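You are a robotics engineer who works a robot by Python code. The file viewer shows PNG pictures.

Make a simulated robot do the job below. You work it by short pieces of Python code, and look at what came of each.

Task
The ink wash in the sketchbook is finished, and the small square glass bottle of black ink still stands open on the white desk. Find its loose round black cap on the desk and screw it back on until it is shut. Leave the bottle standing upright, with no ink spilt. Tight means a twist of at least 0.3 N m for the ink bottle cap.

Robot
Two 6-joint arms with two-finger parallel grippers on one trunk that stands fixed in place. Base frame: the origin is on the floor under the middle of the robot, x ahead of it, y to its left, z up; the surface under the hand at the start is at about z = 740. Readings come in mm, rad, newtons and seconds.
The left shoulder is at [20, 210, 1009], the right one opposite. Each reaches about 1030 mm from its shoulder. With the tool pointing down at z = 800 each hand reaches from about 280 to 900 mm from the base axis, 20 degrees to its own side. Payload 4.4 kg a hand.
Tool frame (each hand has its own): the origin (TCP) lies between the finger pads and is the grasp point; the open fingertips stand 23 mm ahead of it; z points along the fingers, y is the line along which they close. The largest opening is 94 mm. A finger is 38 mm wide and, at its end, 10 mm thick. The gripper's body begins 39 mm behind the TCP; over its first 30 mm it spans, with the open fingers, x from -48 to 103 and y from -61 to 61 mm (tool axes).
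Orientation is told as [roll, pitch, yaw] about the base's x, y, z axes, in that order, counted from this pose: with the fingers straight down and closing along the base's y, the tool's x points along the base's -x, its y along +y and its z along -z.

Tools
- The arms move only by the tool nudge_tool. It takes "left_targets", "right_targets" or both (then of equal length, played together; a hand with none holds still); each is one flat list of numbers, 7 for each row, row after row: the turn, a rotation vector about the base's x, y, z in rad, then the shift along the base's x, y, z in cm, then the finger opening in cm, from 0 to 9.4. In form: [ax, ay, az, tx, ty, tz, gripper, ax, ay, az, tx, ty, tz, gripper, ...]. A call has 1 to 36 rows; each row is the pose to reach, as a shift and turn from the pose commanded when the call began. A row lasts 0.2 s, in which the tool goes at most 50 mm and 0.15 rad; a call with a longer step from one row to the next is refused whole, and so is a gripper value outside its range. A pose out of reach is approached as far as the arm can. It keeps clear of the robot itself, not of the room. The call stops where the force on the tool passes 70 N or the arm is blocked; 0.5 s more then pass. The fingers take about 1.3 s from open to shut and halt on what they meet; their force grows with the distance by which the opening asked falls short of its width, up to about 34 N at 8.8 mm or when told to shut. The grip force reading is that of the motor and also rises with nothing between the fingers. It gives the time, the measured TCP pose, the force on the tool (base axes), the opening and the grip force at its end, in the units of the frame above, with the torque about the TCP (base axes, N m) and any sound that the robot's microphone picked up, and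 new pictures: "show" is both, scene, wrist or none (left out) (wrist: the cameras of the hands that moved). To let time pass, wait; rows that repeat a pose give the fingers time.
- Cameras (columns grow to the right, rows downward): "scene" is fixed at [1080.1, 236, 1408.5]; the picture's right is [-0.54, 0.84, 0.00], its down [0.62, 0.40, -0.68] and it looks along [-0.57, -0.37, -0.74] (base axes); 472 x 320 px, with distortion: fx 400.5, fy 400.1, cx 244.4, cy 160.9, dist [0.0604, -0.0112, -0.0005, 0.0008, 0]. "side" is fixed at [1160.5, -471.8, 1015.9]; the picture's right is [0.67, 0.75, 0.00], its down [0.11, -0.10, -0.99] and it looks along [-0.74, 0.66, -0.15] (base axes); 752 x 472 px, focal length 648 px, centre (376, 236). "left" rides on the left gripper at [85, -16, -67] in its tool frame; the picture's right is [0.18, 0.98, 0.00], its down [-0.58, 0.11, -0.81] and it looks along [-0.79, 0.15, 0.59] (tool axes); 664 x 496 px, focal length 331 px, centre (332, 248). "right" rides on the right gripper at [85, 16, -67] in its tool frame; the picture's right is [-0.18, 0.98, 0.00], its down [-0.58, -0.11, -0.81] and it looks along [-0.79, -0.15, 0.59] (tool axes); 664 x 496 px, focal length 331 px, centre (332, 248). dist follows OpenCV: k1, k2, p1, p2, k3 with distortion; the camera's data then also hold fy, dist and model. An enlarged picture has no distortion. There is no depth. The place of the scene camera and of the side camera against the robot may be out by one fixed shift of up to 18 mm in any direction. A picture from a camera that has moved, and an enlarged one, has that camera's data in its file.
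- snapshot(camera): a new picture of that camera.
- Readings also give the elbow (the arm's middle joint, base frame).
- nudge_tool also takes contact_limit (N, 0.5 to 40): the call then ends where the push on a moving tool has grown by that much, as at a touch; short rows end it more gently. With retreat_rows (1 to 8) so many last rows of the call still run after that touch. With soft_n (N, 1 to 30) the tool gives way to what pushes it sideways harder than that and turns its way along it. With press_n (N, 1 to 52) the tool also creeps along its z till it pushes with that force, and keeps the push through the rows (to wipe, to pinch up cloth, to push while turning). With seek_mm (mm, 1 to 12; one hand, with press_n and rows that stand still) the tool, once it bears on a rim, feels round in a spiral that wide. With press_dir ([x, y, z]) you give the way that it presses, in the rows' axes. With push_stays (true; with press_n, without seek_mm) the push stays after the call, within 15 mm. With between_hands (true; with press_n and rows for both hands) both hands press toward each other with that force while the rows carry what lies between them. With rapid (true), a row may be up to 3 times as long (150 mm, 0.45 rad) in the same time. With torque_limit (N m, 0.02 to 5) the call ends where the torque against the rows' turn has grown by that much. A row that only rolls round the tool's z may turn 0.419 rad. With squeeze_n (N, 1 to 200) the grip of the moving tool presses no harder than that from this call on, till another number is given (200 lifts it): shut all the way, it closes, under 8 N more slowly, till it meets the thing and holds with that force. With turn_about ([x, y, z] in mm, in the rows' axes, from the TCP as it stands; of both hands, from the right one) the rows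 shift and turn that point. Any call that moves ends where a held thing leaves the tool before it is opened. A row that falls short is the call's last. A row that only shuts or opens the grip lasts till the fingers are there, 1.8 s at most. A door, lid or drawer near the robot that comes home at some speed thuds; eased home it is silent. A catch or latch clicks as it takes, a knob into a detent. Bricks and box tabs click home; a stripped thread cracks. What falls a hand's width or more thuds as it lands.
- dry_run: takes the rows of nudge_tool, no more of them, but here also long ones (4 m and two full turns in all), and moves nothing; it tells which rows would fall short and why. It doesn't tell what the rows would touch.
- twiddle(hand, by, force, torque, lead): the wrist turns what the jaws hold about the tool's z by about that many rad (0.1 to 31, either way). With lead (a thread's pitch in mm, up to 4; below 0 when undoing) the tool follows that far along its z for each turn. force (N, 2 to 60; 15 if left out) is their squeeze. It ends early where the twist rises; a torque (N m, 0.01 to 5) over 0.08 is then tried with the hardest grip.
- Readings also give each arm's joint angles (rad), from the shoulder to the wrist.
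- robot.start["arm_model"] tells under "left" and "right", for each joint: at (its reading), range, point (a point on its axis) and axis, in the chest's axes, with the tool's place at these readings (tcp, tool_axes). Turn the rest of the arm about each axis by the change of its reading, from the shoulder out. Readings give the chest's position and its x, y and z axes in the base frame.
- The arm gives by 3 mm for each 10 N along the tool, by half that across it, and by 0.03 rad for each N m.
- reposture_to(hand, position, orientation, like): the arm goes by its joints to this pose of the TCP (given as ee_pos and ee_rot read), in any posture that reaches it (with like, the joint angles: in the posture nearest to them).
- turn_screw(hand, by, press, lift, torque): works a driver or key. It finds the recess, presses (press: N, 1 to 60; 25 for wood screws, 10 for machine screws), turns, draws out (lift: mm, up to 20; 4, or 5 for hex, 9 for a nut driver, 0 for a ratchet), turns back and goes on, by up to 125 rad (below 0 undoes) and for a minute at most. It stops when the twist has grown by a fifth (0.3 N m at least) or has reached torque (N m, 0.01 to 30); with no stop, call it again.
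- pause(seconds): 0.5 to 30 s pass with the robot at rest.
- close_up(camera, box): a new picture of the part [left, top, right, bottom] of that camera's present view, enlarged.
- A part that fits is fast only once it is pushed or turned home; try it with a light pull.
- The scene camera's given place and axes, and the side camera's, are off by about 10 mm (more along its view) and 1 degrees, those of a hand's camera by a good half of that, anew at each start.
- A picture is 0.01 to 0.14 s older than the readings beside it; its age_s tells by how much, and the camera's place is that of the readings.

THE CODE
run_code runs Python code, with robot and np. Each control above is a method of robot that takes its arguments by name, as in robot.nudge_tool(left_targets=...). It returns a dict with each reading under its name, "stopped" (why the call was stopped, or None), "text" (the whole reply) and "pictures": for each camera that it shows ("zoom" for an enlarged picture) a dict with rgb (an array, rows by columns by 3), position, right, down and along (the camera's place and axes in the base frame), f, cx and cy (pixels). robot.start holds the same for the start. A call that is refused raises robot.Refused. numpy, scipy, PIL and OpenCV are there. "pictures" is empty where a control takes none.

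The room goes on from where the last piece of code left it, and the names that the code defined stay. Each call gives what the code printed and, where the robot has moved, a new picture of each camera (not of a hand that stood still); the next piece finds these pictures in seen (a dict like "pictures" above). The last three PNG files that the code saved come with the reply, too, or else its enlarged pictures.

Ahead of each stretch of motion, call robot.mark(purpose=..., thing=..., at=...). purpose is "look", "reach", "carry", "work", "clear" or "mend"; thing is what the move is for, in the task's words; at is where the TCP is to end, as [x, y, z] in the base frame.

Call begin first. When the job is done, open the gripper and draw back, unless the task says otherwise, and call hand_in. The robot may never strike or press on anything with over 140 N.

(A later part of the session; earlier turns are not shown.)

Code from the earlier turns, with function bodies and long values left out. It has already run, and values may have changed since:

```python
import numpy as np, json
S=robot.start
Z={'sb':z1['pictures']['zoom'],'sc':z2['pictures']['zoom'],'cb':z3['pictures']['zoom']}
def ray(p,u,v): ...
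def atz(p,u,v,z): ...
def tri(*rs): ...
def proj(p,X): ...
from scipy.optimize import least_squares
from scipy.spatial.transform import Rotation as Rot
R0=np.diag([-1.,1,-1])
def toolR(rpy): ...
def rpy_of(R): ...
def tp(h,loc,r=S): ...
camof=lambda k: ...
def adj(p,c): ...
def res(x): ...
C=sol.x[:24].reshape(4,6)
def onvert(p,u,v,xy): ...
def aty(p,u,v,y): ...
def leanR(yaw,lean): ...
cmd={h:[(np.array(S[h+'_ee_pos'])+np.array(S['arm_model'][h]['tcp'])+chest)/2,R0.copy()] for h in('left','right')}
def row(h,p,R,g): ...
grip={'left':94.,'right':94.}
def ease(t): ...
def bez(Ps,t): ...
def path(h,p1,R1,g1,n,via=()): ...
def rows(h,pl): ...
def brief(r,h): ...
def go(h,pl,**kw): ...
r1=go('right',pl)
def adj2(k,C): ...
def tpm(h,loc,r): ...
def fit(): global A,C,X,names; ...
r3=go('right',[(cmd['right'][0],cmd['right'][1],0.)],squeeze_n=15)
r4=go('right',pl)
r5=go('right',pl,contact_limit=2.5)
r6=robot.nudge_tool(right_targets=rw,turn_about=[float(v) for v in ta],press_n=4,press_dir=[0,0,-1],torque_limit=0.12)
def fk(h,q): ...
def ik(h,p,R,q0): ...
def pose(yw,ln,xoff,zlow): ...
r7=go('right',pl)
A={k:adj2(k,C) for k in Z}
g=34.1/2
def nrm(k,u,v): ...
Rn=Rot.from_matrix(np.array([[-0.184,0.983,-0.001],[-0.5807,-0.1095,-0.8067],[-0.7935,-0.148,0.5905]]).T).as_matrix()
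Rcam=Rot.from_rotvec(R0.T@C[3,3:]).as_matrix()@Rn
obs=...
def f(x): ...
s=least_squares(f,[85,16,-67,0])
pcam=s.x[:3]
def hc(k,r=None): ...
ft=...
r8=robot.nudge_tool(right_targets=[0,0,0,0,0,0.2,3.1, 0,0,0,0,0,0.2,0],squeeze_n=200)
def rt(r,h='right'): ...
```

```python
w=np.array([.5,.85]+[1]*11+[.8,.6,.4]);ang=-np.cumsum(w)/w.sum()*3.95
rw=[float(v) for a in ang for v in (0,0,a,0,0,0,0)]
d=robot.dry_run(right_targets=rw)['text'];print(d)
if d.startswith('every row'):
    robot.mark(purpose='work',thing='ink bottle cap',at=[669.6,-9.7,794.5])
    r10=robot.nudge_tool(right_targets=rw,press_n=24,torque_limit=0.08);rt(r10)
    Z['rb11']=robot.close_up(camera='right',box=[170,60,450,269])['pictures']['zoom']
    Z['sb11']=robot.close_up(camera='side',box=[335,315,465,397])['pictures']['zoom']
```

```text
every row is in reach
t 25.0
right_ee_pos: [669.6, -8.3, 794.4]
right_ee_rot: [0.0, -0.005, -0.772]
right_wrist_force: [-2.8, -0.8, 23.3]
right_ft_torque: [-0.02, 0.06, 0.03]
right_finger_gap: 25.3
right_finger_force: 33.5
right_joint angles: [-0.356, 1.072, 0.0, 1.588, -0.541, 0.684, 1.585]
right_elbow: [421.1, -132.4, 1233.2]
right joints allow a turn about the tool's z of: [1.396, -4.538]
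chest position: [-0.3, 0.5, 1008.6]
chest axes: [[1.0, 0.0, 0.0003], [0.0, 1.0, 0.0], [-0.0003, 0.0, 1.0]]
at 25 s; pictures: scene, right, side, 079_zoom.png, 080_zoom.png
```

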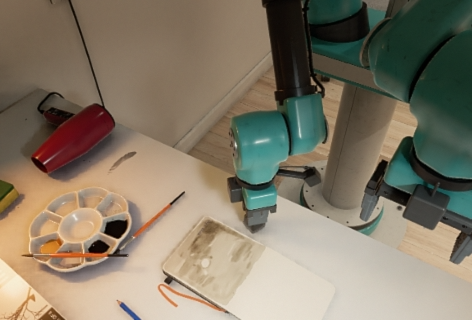

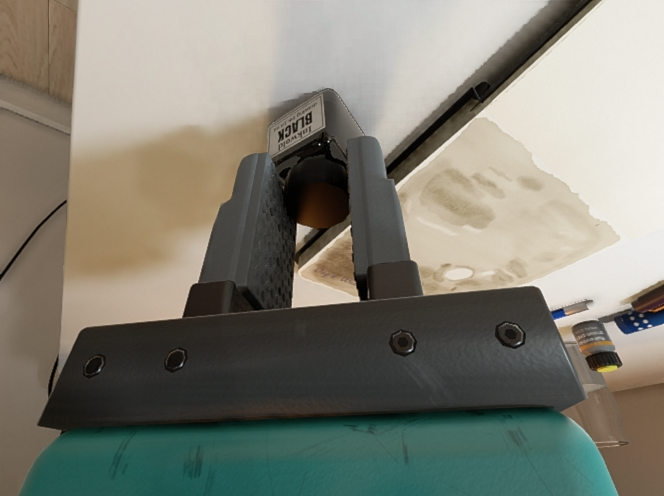

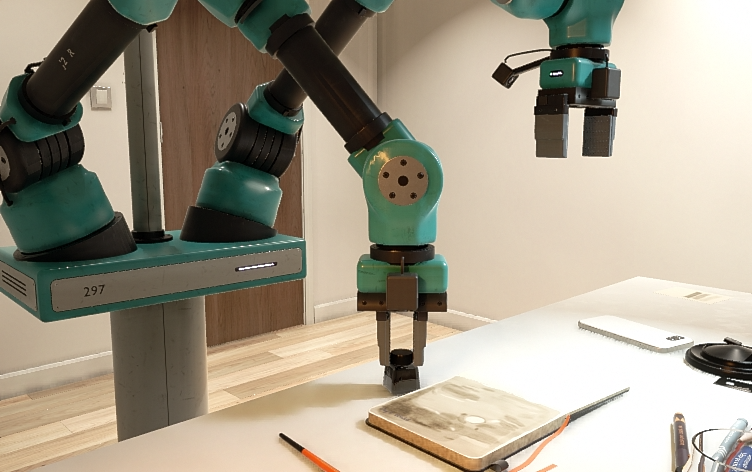

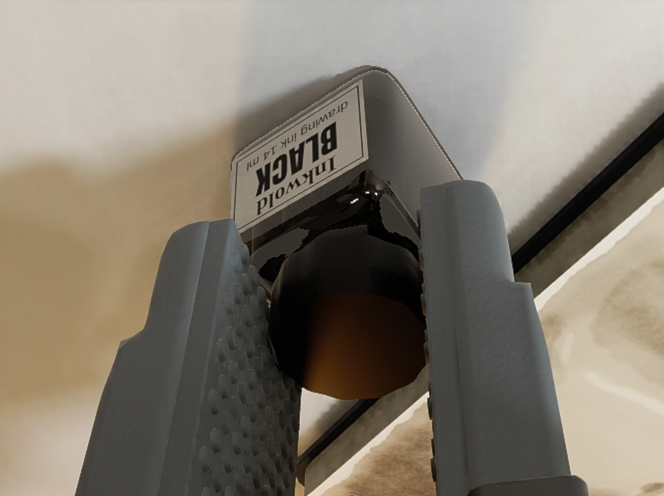

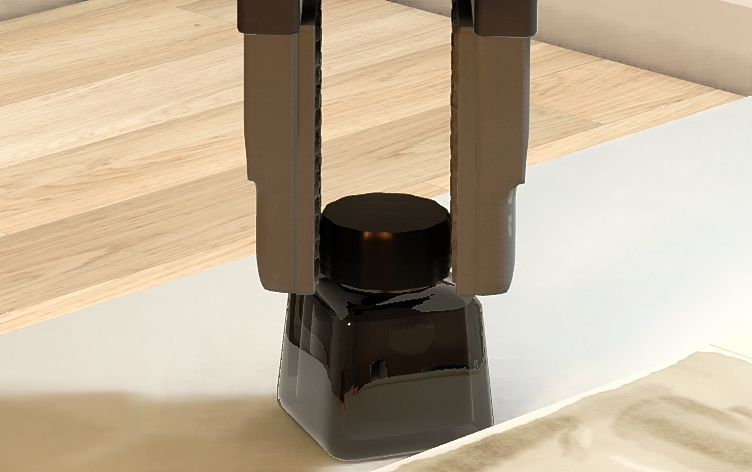

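```python
ang=-np.arange(1,12)*0.12
rw=[float(v) for a in ang for v in (0,0,a,0,0,0,0)]
d=robot.dry_run(right_targets=rw)['text'];print(d)
if d.startswith('every row'):
    robot.mark(purpose='work',thing='ink bottle cap',at=[669.6,-8.3,793.5])
    r11=robot.nudge_tool(right_targets=rw,press_n=32,torque_limit=0.09);rt(r11)
    Z['rb12']=robot.close_up(camera='right',box=[170,60,450,269])['pictures']['zoom']
    Z['sb12']=robot.close_up(camera='side',box=[335,315,465,397])['pictures']['zoom']
```

```text
every row is in reach
t 26.4
right_ee_pos: [670.3, -8.7, 791.5]
right_ee_rot: [-0.001, -0.001, -1.149]
right_wrist_force: [-0.6, -0.2, 2.3]
right_ft_torque: [-0.05, -0.02, -0.01]
right_finger_gap: 24.5
right_finger_force: 33.9
right_joint angles: [-0.353, 1.075, 0.0, 1.587, -0.541, 0.679, 1.96]
right_elbow: [423.7, -136.3, 1234.6]
right joints allow a turn about the tool's z of: [1.047, -4.887]
chest position: [0.0, 0.5, 1008.6]
chest axes: [[1.0, 0.0001, 0.0001], [-0.0001, 1.0, 0.0], [-0.0001, 0.0, 1.0]]
stopped in row 5 (right hand): the torque grew by the amount asked; the commanded pose is now the measured one
at 27 s; pictures: scene, right, side, 084_zoom.png, 085_zoom.png
```

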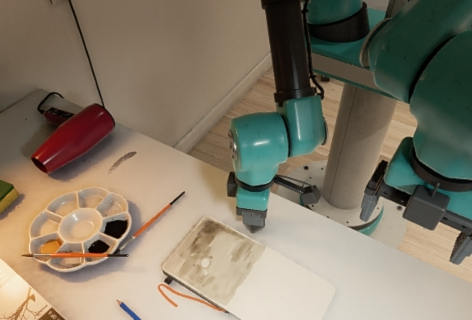

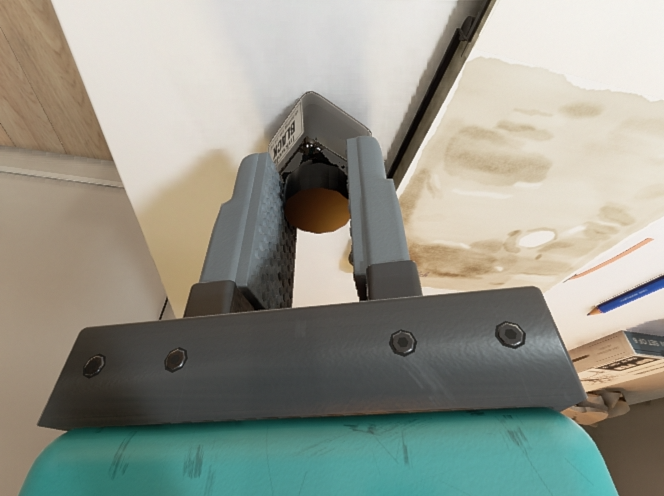

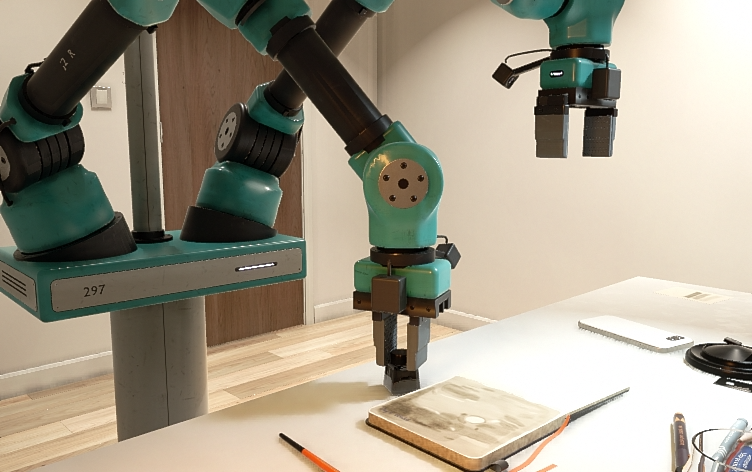

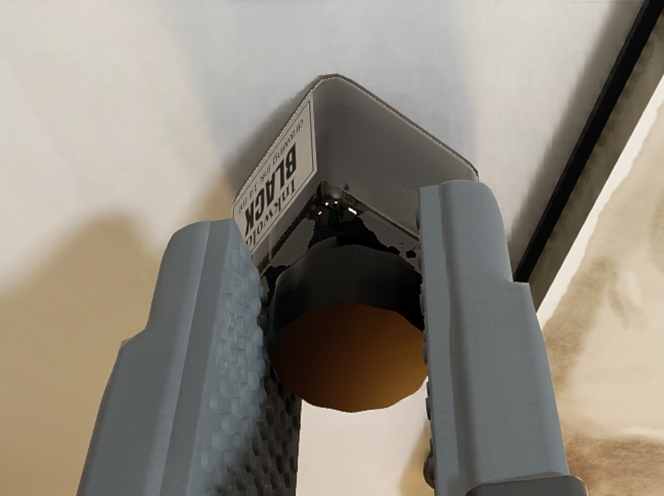

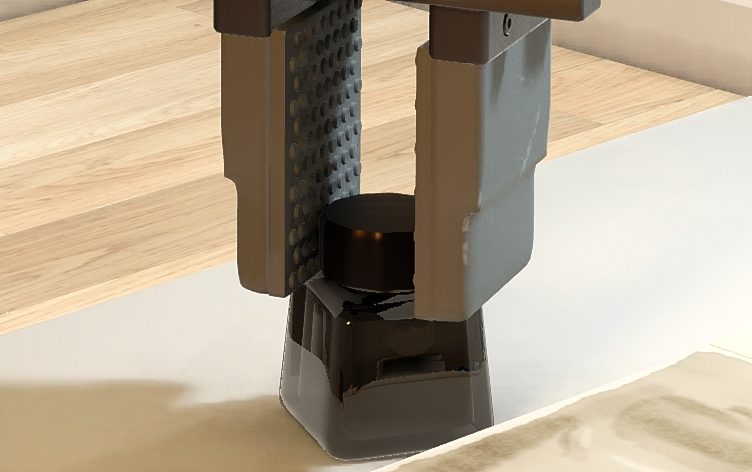

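```python
A={k:adj2(k,C) for k in Z}
print('captop',tri(ray(hc('rb12',r11),349,357),ray(A['sb12'],388,213)))
print('cap in tool',onvert(hc('rb10'),350,343,[0.8,0]),onvert(hc('rb12'),349,357,[0.8,0]))
B=[atz(hc('rb12',r11),u,v,740.3) for u,v in[(232,203),(325,68),(481,168)]];print(B,(B[0]+B[2])/2)
for a,b in zip(B,B[1:]):print(np.degrees(np.arctan2(*(b-a)[1::-1]))%90-90)
bx=np.array([670.3,-8.7,0])
def holdpose(az,th,lift,u=11,back=0,c=bx):
    R=leanR(np.radians(az),np.radians(90-th));f=np.array([np.cos(np.radians(az)),np.sin(np.radians(az)),0])
    zu=739.7+lift+28-(u+26)*np.tan(np.radians(th))
    return c+u*f+[0,0,zu]-R@[-19,0,23]-back*R[:,2],R
for az,th,lift in[(-20,25,30),(-35,25,30),(-50,25,75),(-65,25,75),(-80,25,75),(-110,25,75)]:
    p,R=holdpose(az,th,lift,back=45)
    pl=path('left',p,R,55,20)
    q=S['left_joint angles'];mn=9
    for pp,RR,_ in pl:
        q,cst=ik('left',pp,RR,q);mn=min(mn,abs(q[5]))
    print(az,th,p.round(0),q.round(2),round(mn,2),robot.dry_run(left_targets=rows('left',pl))['text'])
```

```text
captop (array([669.753,  -8.39 , 780.497]), [np.float64(0.002406604622481159), np.float64(0.0024066046225734356)])
cap in tool [ 0.838 -0.168 13.524] [ 0.864 -0.28  10.676]
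[array([649.208, -15.975, 740.3  ]), array([660.975,  12.525, 740.3  ]), array([690.649,   1.394, 740.3  ])] [669.929  -7.29  740.3  ]
-22.43457418610187
-20.561043732301698
-20 25 [615.  11. 792.] [-0.04  1.07  0.    2.11 -3.27  1.08  2.75] 0.25 left hand would fall short: row 10, 11, 12, 13, 14, 15, 16, 17, 18, 19, 20 (row 10: the arm would meet the other arm; short by 5.0 mm and 0.017 rad; another posture of the arm reaches the last pose)
-35 25 [622.  25. 792.] [ 0.05  1.04  0.    2.   -3.66  0.87  2.85] 0.1 left hand would fall short: row 11, 12, 13, 14, 15, 16, 17, 18, 19, 20 (row 11: joint 4 at its end (1 is at the shoulder); short by 11.0 mm and 0.052 rad; another posture of the arm reaches the last pose)
-50 25 [633.  36. 837.] [-0.14  0.91  0.    2.15 -0.61 -0.82 -0.23] 0.0 left hand would fall short: row 11, 12, 13, 14, 15, 16, 17, 18, 19, 20 (row 11: the arm can't take that pose from this posture; short by 22.0 mm and 0.105 rad; another posture of the arm reaches the last pose)
-65 25 [646.  44. 837.] [ 0.02  0.95  0.    1.69  1.56  0.69 -2.62] 0.28 every row is in reach
-80 25 [660.  49. 837.] [ 0.01  0.99  0.    1.52  1.18  0.85 -2.36] 0.46 every row is in reach
-110 25 [690.  46. 837.] [-0.04  1.16  0.    1.11  0.76  1.34 -2.17] 0.76 every row is in reach
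at 27 s; pictures: scene, side
```

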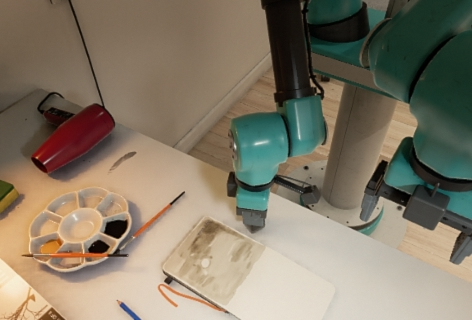

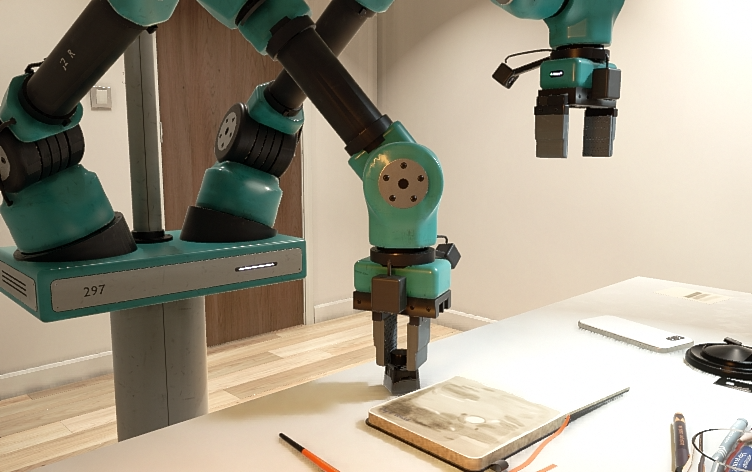

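```python
cmd['right']=[np.array(r11['right_ee_pos'],float),leanR(-1.149,0)]
pr=cmd['right'][0].copy();LIFT=100;AZ=-111.5;TH=20
yr=-1.149+2.1
pL,RL=holdpose(AZ,TH,LIFT);pLpre,_=holdpose(AZ,TH,LIFT,back=48)
plL=path('left',pLpre,RL,56,22,via=[pLpre-55*RL[:,2]+[0,0,30]])
plR=path('right',pr+[0,0,2.7+LIFT],leanR(yr,0),0,22)
q=S['left_joint angles'];Rprev=R0
for p,R,g_ in plL+[(pL,RL,50)]:
    q,cst=ik('left',p,R,q);js=fk('left',q)[2]
    print(p.round(0),'cam',(p+R@[108,-16,-70]).round(0),'wrist',js[5].round(0),q.round(2),round(Rot.from_matrix(R@Rprev.T).magnitude(),3));Rprev=R
ex=[(pr+[0,0,2.7+LIFT],leanR(yr-a,0),0) for a in (0,0,0.3,0.6,0.9,1.2,1.5,1.8,2.1,2.4)]
print(robot.dry_run(left_targets=rows('left',plL+[(pL,RL,50)]+[(pL,RL,32)]*9),right_targets=rows('right',plR+ex))['text'])
```

```text
[ 721.  240. 1012.] cam [ 612.  225. 1082.] wrist [ 720.  241. 1189.] [-0.14  0.74  0.    1.38 -0.38  1.1   0.32] 0.013
[ 721.  235. 1008.] cam [ 611.  225. 1077.] wrist [ 717.  239. 1185.] [-0.14  0.74  0.    1.39 -0.37  1.07  0.29] 0.038
[ 720.  227. 1003.] cam [ 609.  224. 1069.] wrist [ 713.  238. 1179.] [-0.14  0.74  0.    1.41 -0.34  1.02  0.24] 0.06
[719. 217. 996.] cam [ 606.  224. 1058.] wrist [ 708.  236. 1171.] [-0.14  0.74  0.    1.43 -0.3   0.97  0.16] 0.08
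[718. 205. 987.] cam [ 604.  223. 1045.] wrist [ 703.  234. 1161.] [-0.14  0.74  0.    1.45 -0.25  0.91  0.06] 0.097
[717. 192. 977.] cam [ 603.  223. 1029.] wrist [ 698.  232. 1148.] [-0.14  0.74  0.    1.47 -0.18  0.85 -0.07] 0.112
[716. 178. 967.] cam [ 603.  223. 1011.] wrist [ 694.  232. 1134.] [-0.14  0.75  0.    1.48 -0.08  0.79 -0.23] 0.124
[715. 163. 956.] cam [605. 223. 991.] wrist [ 690.  231. 1117.] [-0.13  0.76  0.    1.48  0.04  0.76 -0.43] 0.134
[713. 149. 945.] cam [609. 222. 969.] wrist [ 689.  231. 1099.] [-0.12  0.78  0.    1.47  0.18  0.75 -0.65] 0.141
[711. 135. 934.] cam [615. 221. 947.] wrist [ 689.  232. 1080.] [-0.11  0.81  0.    1.45  0.32  0.76 -0.88] 0.146
[710. 121. 923.] cam [623. 218. 924.] wrist [ 691.  232. 1060.] [-0.09  0.84  0.    1.42  0.45  0.8  -1.1 ] 0.148
[708. 109. 913.] cam [633. 214. 902.] wrist [ 695.  231. 1040.] [-0.08  0.87  0.    1.39  0.56  0.86 -1.3 ] 0.148
[706.  97. 904.] cam [644. 209. 880.] wrist [ 701.  230. 1020.] [-0.06  0.91  0.    1.35  0.64  0.93 -1.48] 0.146
[704.  87. 895.] cam [656. 202. 860.] wrist [ 708.  228. 1001.] [-0.05  0.95  0.    1.31  0.7   1.01 -1.63] 0.141
[702.  78. 887.] cam [668. 194. 842.] wrist [716. 225. 983.] [-0.04  0.99  0.    1.27  0.74  1.09 -1.76] 0.134
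[700.  70. 880.] cam [679. 186. 826.] wrist [724. 222. 968.] [-0.04  1.03  0.    1.23  0.77  1.17 -1.87] 0.124
[698.  63. 874.] cam [690. 177. 813.] wrist [732. 218. 954.] [-0.03  1.06  0.    1.19  0.79  1.24 -1.96] 0.112
[696.  58. 870.] cam [699. 169. 802.] wrist [739. 214. 942.] [-0.03  1.1   0.    1.15  0.8   1.31 -2.03] 0.097
[695.  54. 866.] cam [706. 162. 794.] wrist [745. 210. 933.] [-0.03  1.12  0.    1.12  0.8   1.37 -2.09] 0.08
[694.  51. 863.] cam [711. 156. 788.] wrist [750. 207. 927.] [-0.03  1.14  0.    1.09  0.8   1.41 -2.13] 0.06
[693.  50. 861.] cam [715. 152. 784.] wrist [753. 205. 922.] [-0.03  1.16  0.    1.07  0.8   1.44 -2.15] 0.038
[693.  49. 861.] cam [716. 151. 783.] wrist [754. 204. 921.] [-0.03  1.16  0.    1.07  0.8   1.45 -2.16] 0.013
[677.   7. 844.] cam [699. 109. 767.] wrist [738. 162. 905.] [-0.08  1.18  0.    1.12  0.84  1.37 -2.19] 0.0
every row is in reach
at 27 s; pictures: scene, side
```

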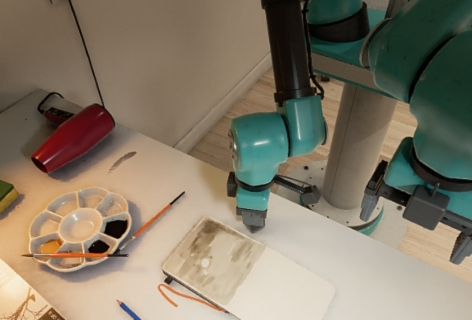

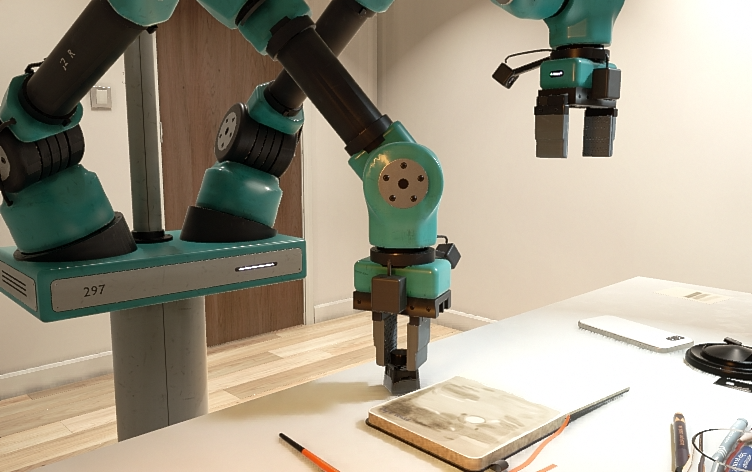

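```python
yr=-1.149+1.57
p1=pr+[-0.2,0.3,2.7]
pl=[(pr,cmd['right'][1],33.),(p1,leanR(-1.149+0.13,0),33.)]
for a in (0.42,0.78,1.14,1.43,1.57): pl.append((p1,leanR(-1.149+a,0),33.))
pl.append((p1,leanR(yr,0),0.))
d=robot.dry_run(right_targets=rows('right',pl))['text'];print(d)
if d.startswith('every row'):
    robot.mark(purpose='reach',thing='ink bottle cap',at=[float(v) for v in p1])
    r12=go('right',pl)
    if r12['stopped'] is None and 22<r12['right_finger_gap']<27 and r12['right_finger_force']>28:
        robot.mark(purpose='work',thing='ink bottle cap',at=[float(v) for v in p1+[0,0,6]])
        r13=go('right',[(p1+[0,0,2],leanR(yr,0),0.),(p1+[0,0,6],leanR(yr,0),0.)])
    Z['rb13']=robot.close_up(camera='right',box=[170,60,450,269])['pictures']['zoom']
    Z['sb13']=robot.close_up(camera='side',box=[335,315,465,397])['pictures']['zoom']
```

```text
every row is in reach
t 29.9 stopped None
  ee_pos [670.6, -8.7, 795.2]
  ee_rot [0.002, -0.004, 0.421]
  wrist_force [-0.7, -0.3, -0.4]
  ft_torque [-0.01, -0.03, -0.01]
  finger_gap 25.5
  finger_force 34.0
  joint angles [-0.354, 1.07, 0.0, 1.585, -0.532, 0.681, 0.38]
  cmd [670.1  -8.4 794.2] [0.    0.    0.421]
t 30.7 stopped None
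  ee_pos [670.9, -8.9, 801.4]
  ee_rot [0.002, -0.004, 0.421]
  wrist_force [0.1, -0.4, -0.3]
  ft_torque [0.0, 0.01, 0.0]
  finger_gap 25.4
  finger_force 34.3
  joint angles [-0.358, 1.061, 0.0, 1.585, -0.525, 0.688, 0.377]
  cmd [670.1  -8.4 800.2] [0.    0.    0.421]
at 31 s; pictures: scene, right, side, 099_zoom.png, 100_zoom.png
```

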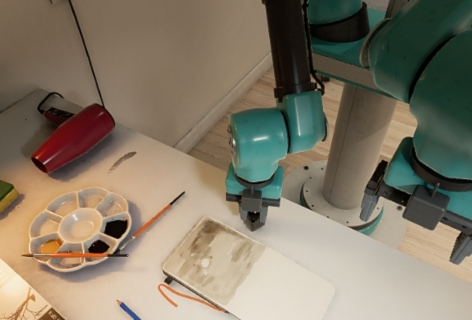

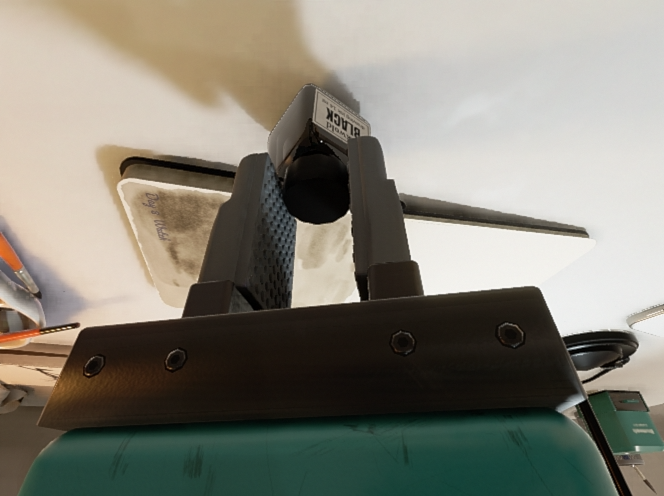

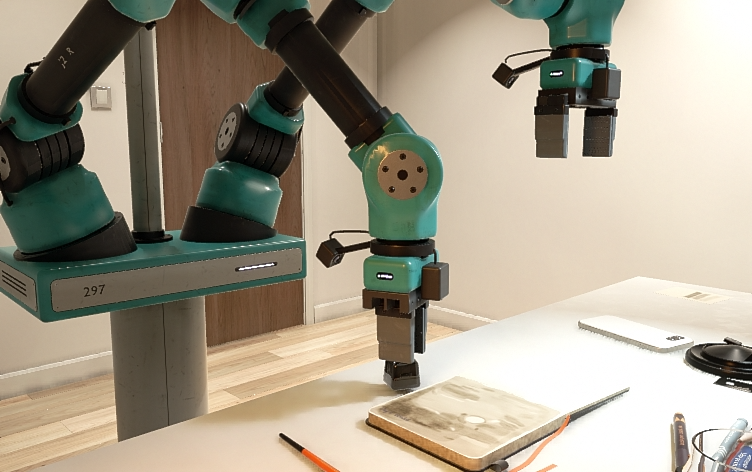

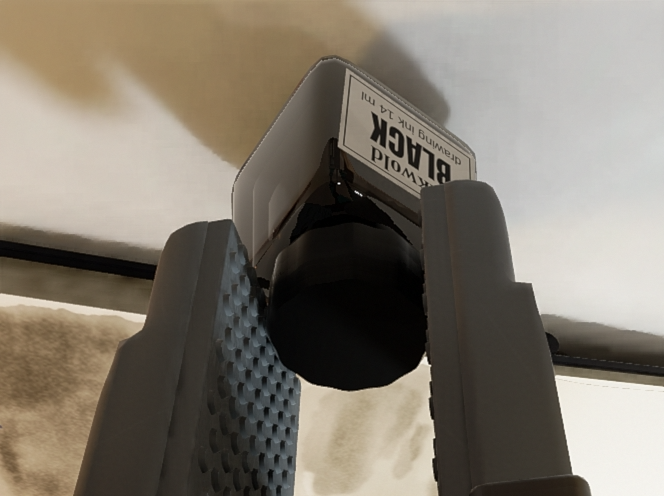

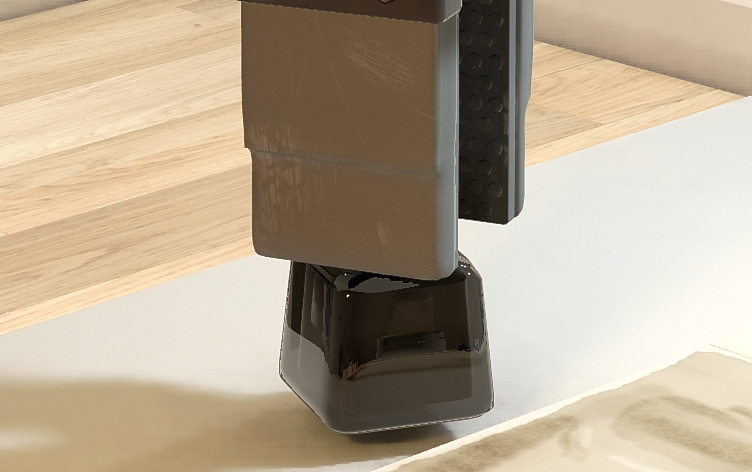

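```python
B=[atz(hc('rb13',r13),u,v,746) for u,v in[(229,190),(326,50),(481,153)]];print(B,(B[0]+B[2])/2)
for a,b in zip(B,B[1:]):print(np.degrees(np.arctan2(*(b-a)[1::-1]))%90-90)
LIFT=104
pL,RL=holdpose(AZ,TH,LIFT);pLpre,_=holdpose(AZ,TH,LIFT,back=48)
plL=path('left',pLpre,RL,54,22,via=[pLpre-55*RL[:,2]+[0,0,30]])
plR=path('right',p1+[0,0,LIFT],leanR(yr,0),0,16);plR+=[plR[-1]]*6
def go2(plL,plR,**kw):
    r=robot.nudge_tool(left_targets=rows('left',plL),right_targets=rows('right',plR),**kw)
    for h,pl in(('left',plL),('right',plR)):
        cmd[h]=[pl[-1][0].copy(),pl[-1][1].copy()];grip[h]=pl[-1][2];brief(r,h)
    return r
d=robot.dry_run(left_targets=rows('left',plL),right_targets=rows('right',plR))['text'];print(d)
if d.startswith('every row'):
    robot.mark(purpose='reach',thing='ink bottle',at=[float(v) for v in pL])
    r14=go2(plL,plR)
    Z['lb14']=robot.close_up(camera='left',box=[180,0,520,254])['pictures']['zoom']
    Z['sb14']=robot.close_up(camera='side',box=[340,200,560,400])['pictures']['zoom']
    Z['cb14']=robot.close_up(camera='scene',box=[220,140,350,228])['pictures']['zoom']
```

```text
[array([678.676, -30.7  , 746.   ]), array([649.049, -18.089, 746.   ]), array([660.695,  11.991, 746.   ])] [669.685  -9.355 746.   ]
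-23.058057901820007
-21.163551676754736
every row is in reach
t 36.0 stopped None
  ee_pos [693.2, 49.2, 866.8]
  ee_rot [0.006, -1.226, -1.954]
  wrist_force [-0.3, -0.1, 0.2]
  ft_torque [0.0, -0.04, 0.04]
  finger_gap 55.5
  finger_force 0.0
  joint angles [-0.035, 1.152, 0.0, 1.068, 0.808, 1.45, -2.161]
  cmd [693.1  49.2 864.7] [ 0.    -1.222 -1.946]
t 36.0 stopped None
  ee_pos [670.1, -8.6, 897.9]
  ee_rot [0.002, -0.004, 0.421]
  wrist_force [0.1, 0.4, -0.5]
  ft_torque [0.0, -0.02, 0.0]
  finger_gap 25.4
  finger_force 34.5
  joint angles [-0.407, 0.932, 0.0, 1.559, -0.435, 0.838, 0.309]
  cmd [670.1  -8.4 898.2] [0.    0.    0.421]
at 36 s; pictures: scene, right, left, side, 104_zoom.png, 105_zoom.png, 106_zoom.png
```

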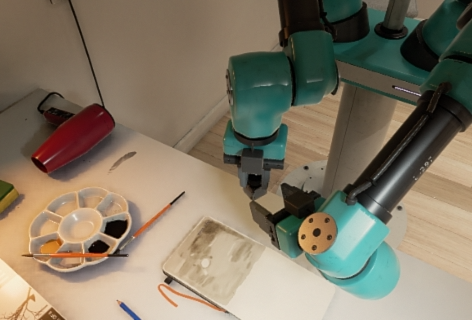

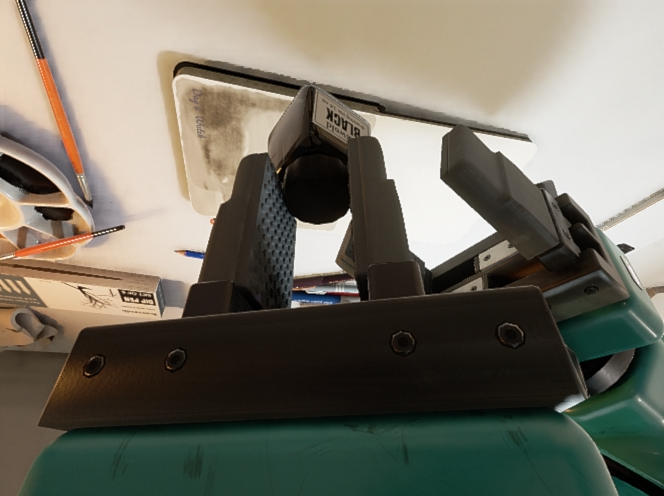

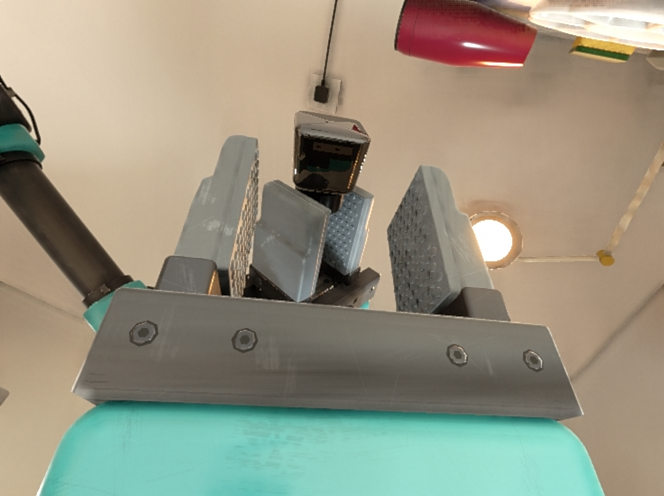

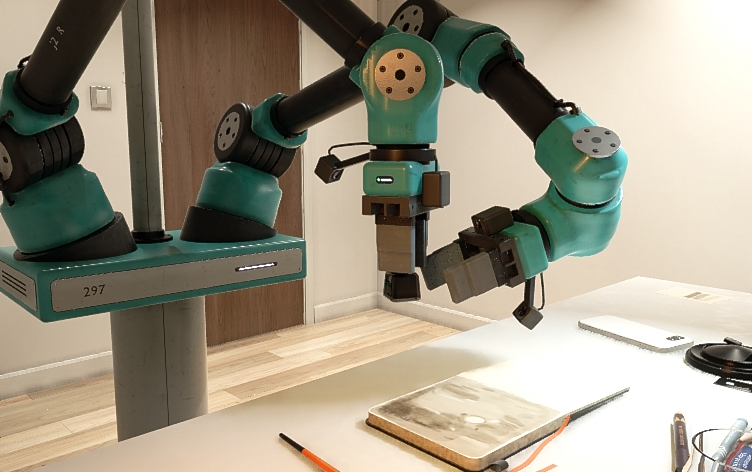

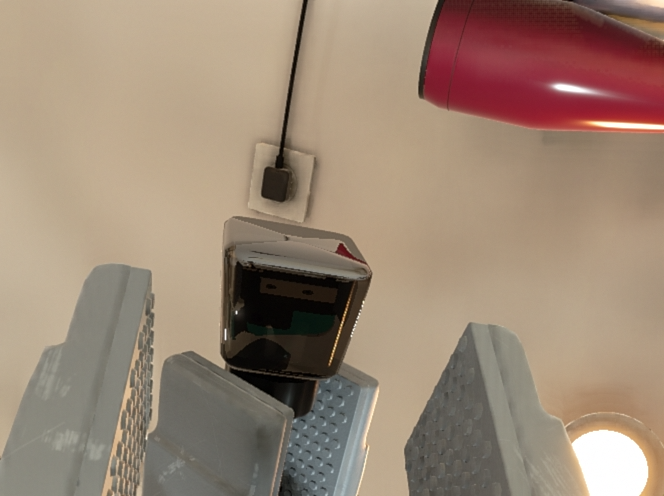

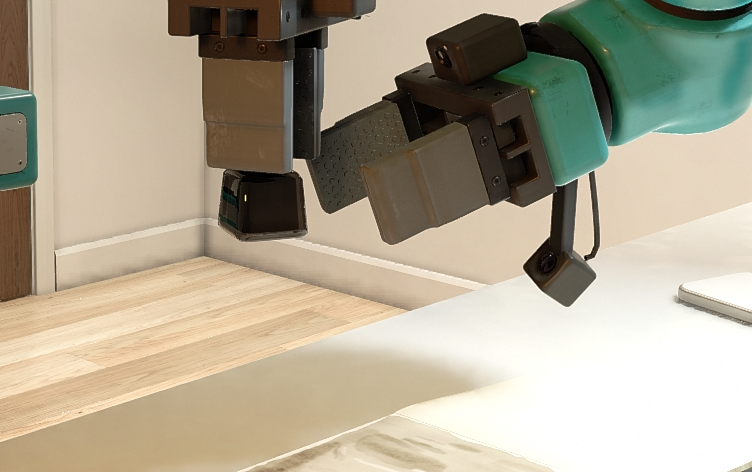

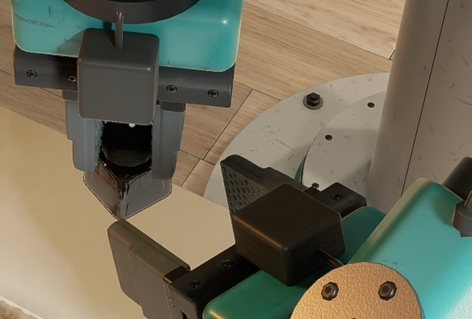

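```python
A={k:adj2(k,C) for k in Z}
gl=55.5/2
for loc,uv in(([-19,gl+10,23],(364,165)),([19,gl+10,23],(388,246)),([19,-gl,23],(328,214)),([-19,-gl,23],None)):
    print('side',uv,proj(A['sb14'],tp('left',loc,r14)).round(1))
for loc,uv in(([19,-22.7,23],(207,168)),([-19,-22.7,23],(284,174))):print('sideR',uv,proj(A['sb14'],tp('right',loc,r14)).round(1))
for loc,uv in(([19,-gl,23],(151,269)),([19,gl,23],(471,322))):print('leftcam',uv,proj(A['lb14'],tp('left',loc,r14)).round(1))
for loc,uv in(([-19,-gl,23],(219,161)),([-19,gl+10,23],(106,228))):print('scene',uv,proj(A['cb14'],tp('left',loc,r14)).round(1))
b,e=tri(ray(A['lb14'],297,247),ray(A['sb14'],263,232));print('base centre',b,e)
print('in left tool',toolR(r14['left_ee_rot']).T@(b-r14['left_ee_pos']))
print('upper corner after 48', tp('left',[-19,0,23+48],r14), 'right tips z',r14['right_ee_pos'][2]-23)
```

```text
side (364, 165) [368.5 166.7]
side (388, 246) [393.3 243.1]
side (328, 214) [331.9 211.4]
side None [308.5 141. ]
sideR (207, 168) [206.3 166.5]
sideR (284, 174) [285.3 173.4]
leftcam (151, 269) [136.3 278. ]
leftcam (471, 322) [455.1 330.2]
scene (219, 161) [220.1 157.8]
scene (106, 228) [107.7 222.8]
base centre [672.188 -11.074 842.759] [np.float64(0.5959695180173321), np.float64(0.5959695180173971)]
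in left tool [ 1.076  2.639 68.149]
upper corner after 48 [666.21  -18.889 860.684] right tips z 874.9
at 36 s; pictures: none, as the robot has not moved
```

```python
pL2=pL+[0,0,-2.5]
pl=path('left',pL2,RL,44,7,via=[pLpre+12*RL[:,2]+[0,0,-3]])
d=robot.dry_run(left_targets=rows('left',pl))['text'];print(d)
if d.startswith('every row'):
    robot.mark(purpose='reach',thing='ink bottle',at=[float(v) for v in pL2])
    r15=go('left',pl);brief(r15,'right')
    Z['lb15']=robot.close_up(camera='left',box=[200,60,500,284])['pictures']['zoom']
    Z['sb15']=robot.close_up(camera='side',box=[350,240,480,325])['pictures']['zoom']
    Z['rb15']=robot.close_up(camera='right',box=[170,20,470,244])['pictures']['zoom']
```

```text
every row is in reach
t 37.8 stopped None
  ee_pos [677.1, 6.6, 847.5]
  ee_rot [0.004, -1.225, -1.952]
  wrist_force [0.5, 0.1, -0.8]
  ft_torque [0.01, 0.01, -0.01]
  finger_gap 44.3
  finger_force 0.1
  joint angles [-0.08, 1.175, 0.0, 1.119, 0.841, 1.375, -2.192]
  cmd [676.6   7.2 845.7] [ 0.    -1.222 -1.946]
t 37.8 stopped None
  ee_pos [670.1, -8.6, 897.9]
  ee_rot [0.002, -0.004, 0.421]
  wrist_force [-0.7, 0.6, -0.1]
  ft_torque [-0.01, -0.01, -0.03]
  finger_gap 25.4
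  finger_force 33.8
  joint angles [-0.407, 0.932, 0.0, 1.559, -0.435, 0.838, 0.309]
  cmd [670.1  -8.4 898.2] [0.    0.    0.421]
at 38 s; pictures: scene, left, side, 110_zoom.png, 111_zoom.png, 112_zoom.png
```

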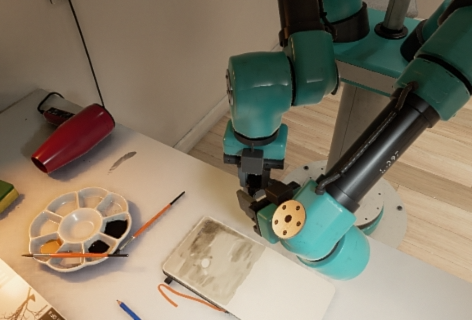

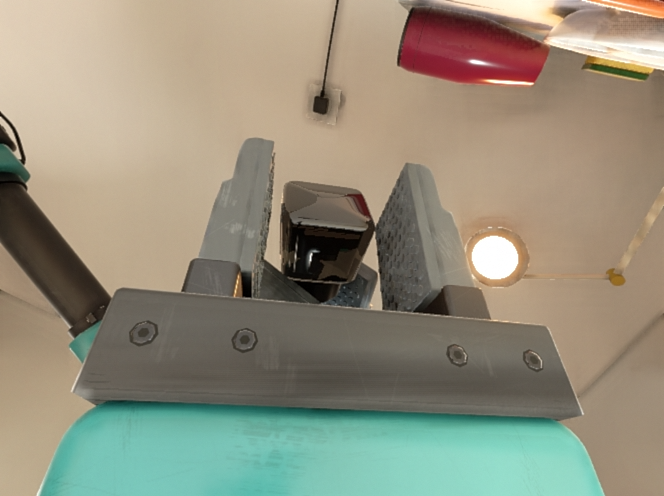

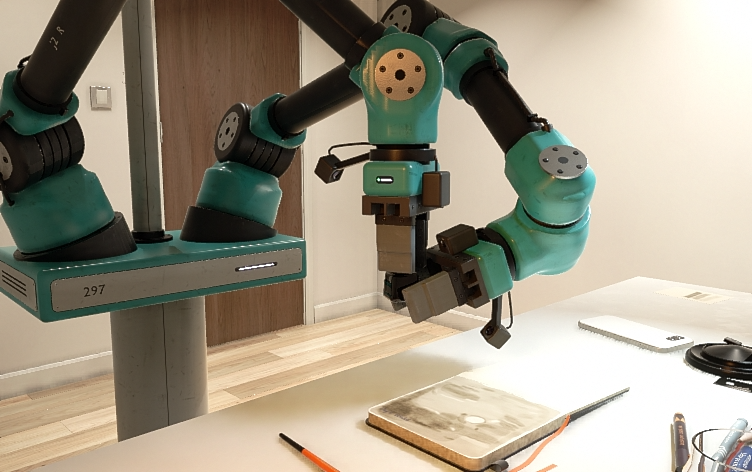

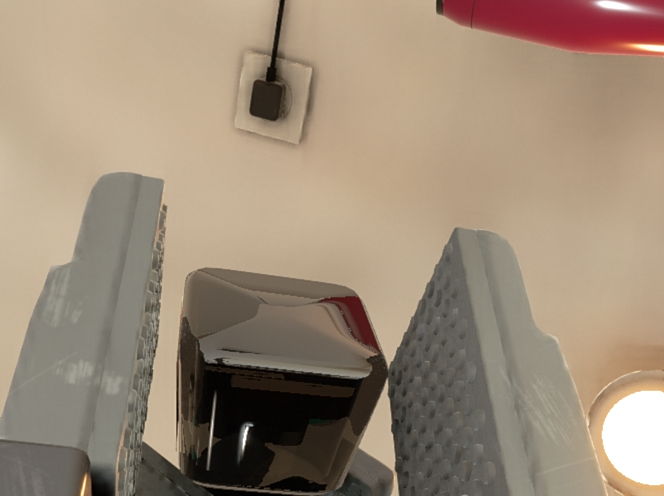

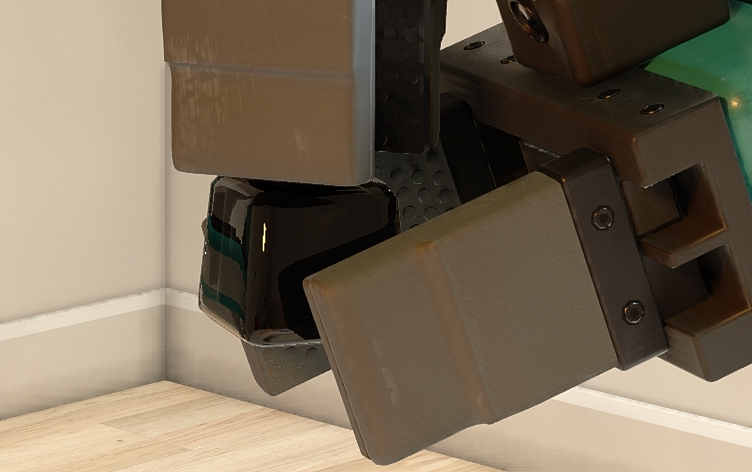

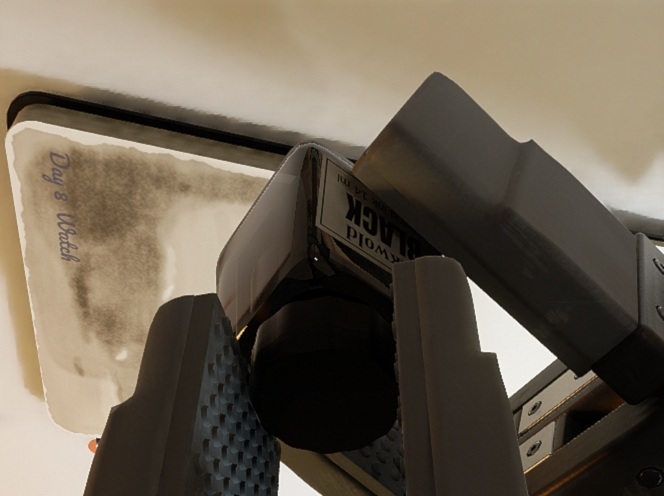

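```python
r16=go('left',[(cmd['left'][0],cmd['left'][1],0.)]);brief(r16,'right')
Z['rb16']=robot.close_up(camera='right',box=[220,70,430,240])['pictures']['zoom']
if r16['stopped'] is None and 27<r16['left_finger_gap']<35 and np.linalg.norm(r16['right_wrist_force'])<10:
    rw=[float(v) for a in -np.arange(1,15)*0.035 for v in (0,0,a,0,0,0,0)]
    d=robot.dry_run(right_targets=rw)['text'];print(d)
    if d.startswith('every row'):
        robot.mark(purpose='work',thing='ink bottle cap',at=[670.1,-8.6,897.9])
        r17=robot.nudge_tool(right_targets=rw,torque_limit=0.4);print(r17['text'])
        Z['rb17']=robot.close_up(camera='right',box=[220,70,430,240])['pictures']['zoom']
        Z['sb17']=robot.close_up(camera='side',box=[350,240,480,325])['pictures']['zoom']
```

```text
t 38.8 stopped None
  ee_pos [676.8, 6.7, 847.5]
  ee_rot [0.004, -1.225, -1.952]
  wrist_force [-2.8, 0.6, -0.7]
  ft_torque [0.01, 0.02, -0.03]
  finger_gap 33.9
  finger_force 33.8
  joint angles [-0.08, 1.175, 0.0, 1.121, 0.841, 1.375, -2.192]
  cmd [676.6   7.2 845.7] [ 0.    -1.222 -1.946]
t 38.8 stopped None
  ee_pos [670.5, -8.8, 898.0]
  ee_rot [0.0, -0.007, 0.42]
  wrist_force [2.2, -0.3, -1.0]
  ft_torque [-0.03, -0.1, 0.03]
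  finger_gap 25.4
  finger_force 33.7
  joint angles [-0.407, 0.932, 0.0, 1.56, -0.438, 0.836, 0.312]
  cmd [670.1  -8.4 898.2] [0.    0.    0.421]
every row is in reach
time_s: 42.1
left_ee_pos: [676.7, 7.1, 847.9]
left_ee_rot: [0.008, -1.227, -1.96]
left_wrist_force: [-1.1, 2.6, 1.3]
left_ft_torque: [-0.12, -0.02, -0.04]
left_finger_gap: 33.7
left_finger_force: 33.3
left_joint angles: [-0.079, 1.175, 0.0, 1.121, 0.841, 1.379, -2.196]
left_elbow: [466.2, 223.7, 1154.9]
right_ee_pos: [670.4, -8.6, 898.2]
right_ee_rot: [0.0, -0.004, -0.065]
right_wrist_force: [1.5, -3.4, -1.2]
right_ft_torque: [0.0, -0.02, 0.0]
right_finger_gap: 25.4
right_finger_force: 33.6
right_joint angles: [-0.408, 0.932, 0.0, 1.56, -0.442, 0.838, 0.801]
right_elbow: [386.9, -143.7, 1295.3]
right joints allow a turn about the tool's z of: [2.094, -3.665]
chest position: [0.0, 0.5, 1008.6]
chest axes: [[1.0, 0.0, 0.0], [0.0, 1.0, 0.0], [0.0, 0.0, 1.0]]
at 42 s; pictures: scene, right, left, side, 115_zoom.png, 118_zoom.png, 119_zoom.png
```

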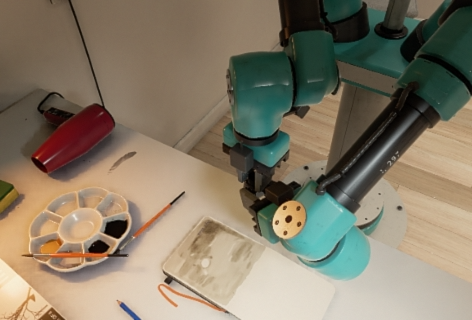

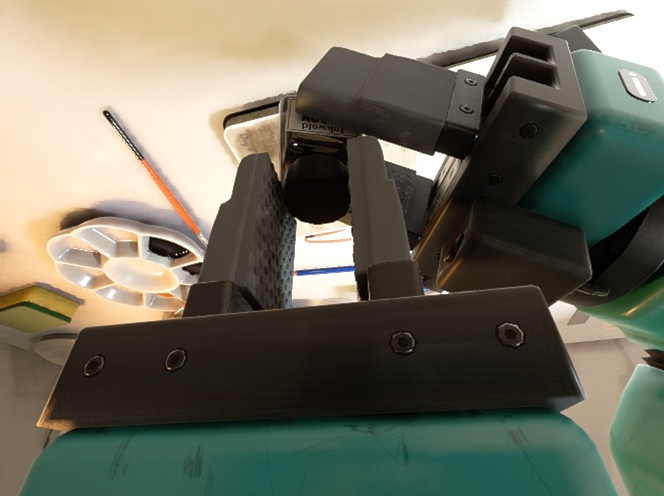

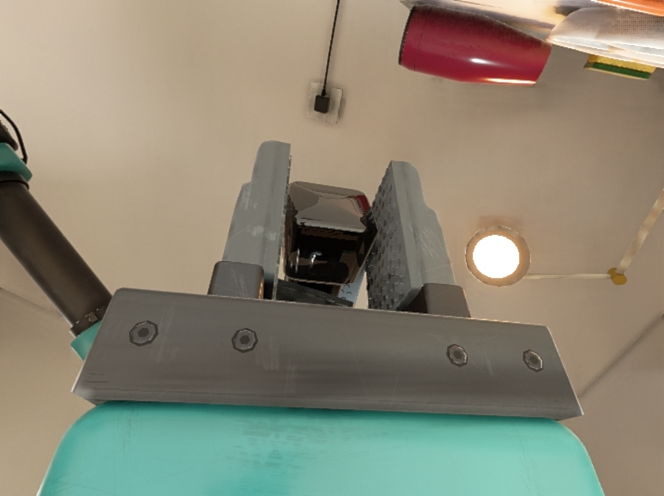

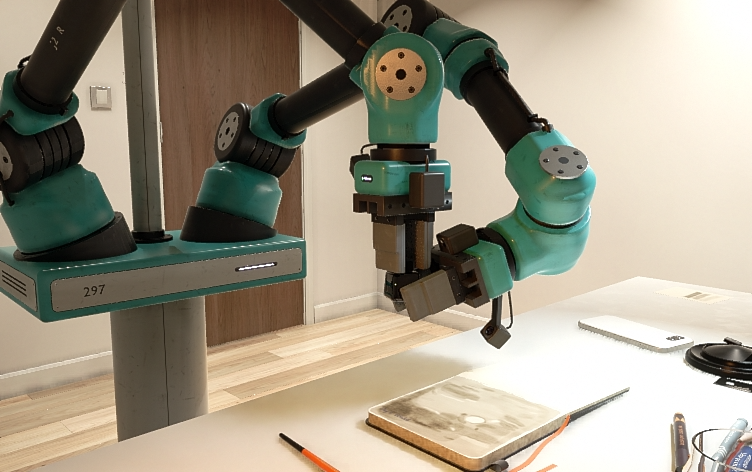

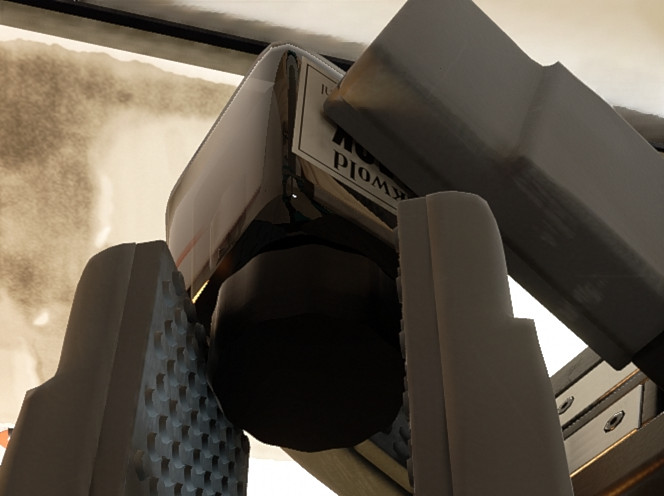

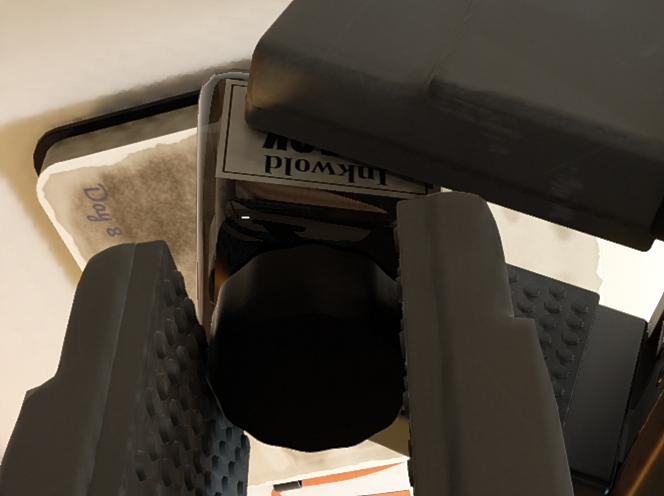

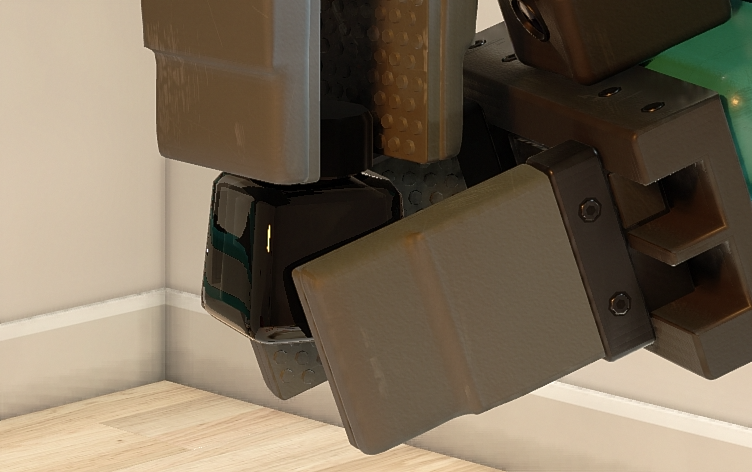

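```python
ang=np.arange(1,18)*0.12
rw=[float(v) for a in ang for v in (0,0,-a,0,0,-0.025-0.05*a,0)]
d=robot.dry_run(right_targets=rw)['text'];print(d)
if d.startswith('every row'):
    robot.mark(purpose='work',thing='ink bottle cap',at=[670.3,-8.6,897.0])
    r18=robot.nudge_tool(right_targets=rw,torque_limit=0.2);print(r18['text'])
    Z['rb18']=robot.close_up(camera='right',box=[220,70,430,240])['pictures']['zoom']
    Z['sb18']=robot.close_up(camera='side',box=[350,240,480,325])['pictures']['zoom']
```

```text
every row is in reach
time_s: 44.5
left_ee_pos: [676.6, 7.1, 847.5]
left_ee_rot: [0.001, -1.232, -1.947]
left_wrist_force: [-0.4, 0.0, -0.3]
left_ft_torque: [-0.06, 0.03, 0.2]
left_finger_gap: 33.7
left_finger_force: 33.8
left_joint angles: [-0.079, 1.176, 0.0, 1.119, 0.845, 1.382, -2.194]
left_elbow: [465.4, 226.4, 1156.2]
right_ee_pos: [670.2, -9.1, 897.5]
right_ee_rot: [0.001, -0.006, -0.87]
right_wrist_force: [0.2, -0.4, -0.2]
right_ft_torque: [0.05, -0.05, -0.22]
right_finger_gap: 25.4
right_finger_force: 33.6
right_joint angles: [-0.408, 0.934, 0.0, 1.562, -0.443, 0.838, 1.607]
right_elbow: [386.9, -143.7, 1295.3]
right joints allow a turn about the tool's z of: [1.396, -4.538]
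chest position: [0.0, 0.5, 1008.6]
chest axes: [[1.0, 0.0, 0.0], [0.0, 1.0, 0.0], [0.0, 0.0, 1.0]]
stopped in row 8 (right hand): the torque grew by the amount asked; the commanded pose is now the measured one
at 45 s; pictures: scene, right, side, 123_zoom.png, 124_zoom.png
```

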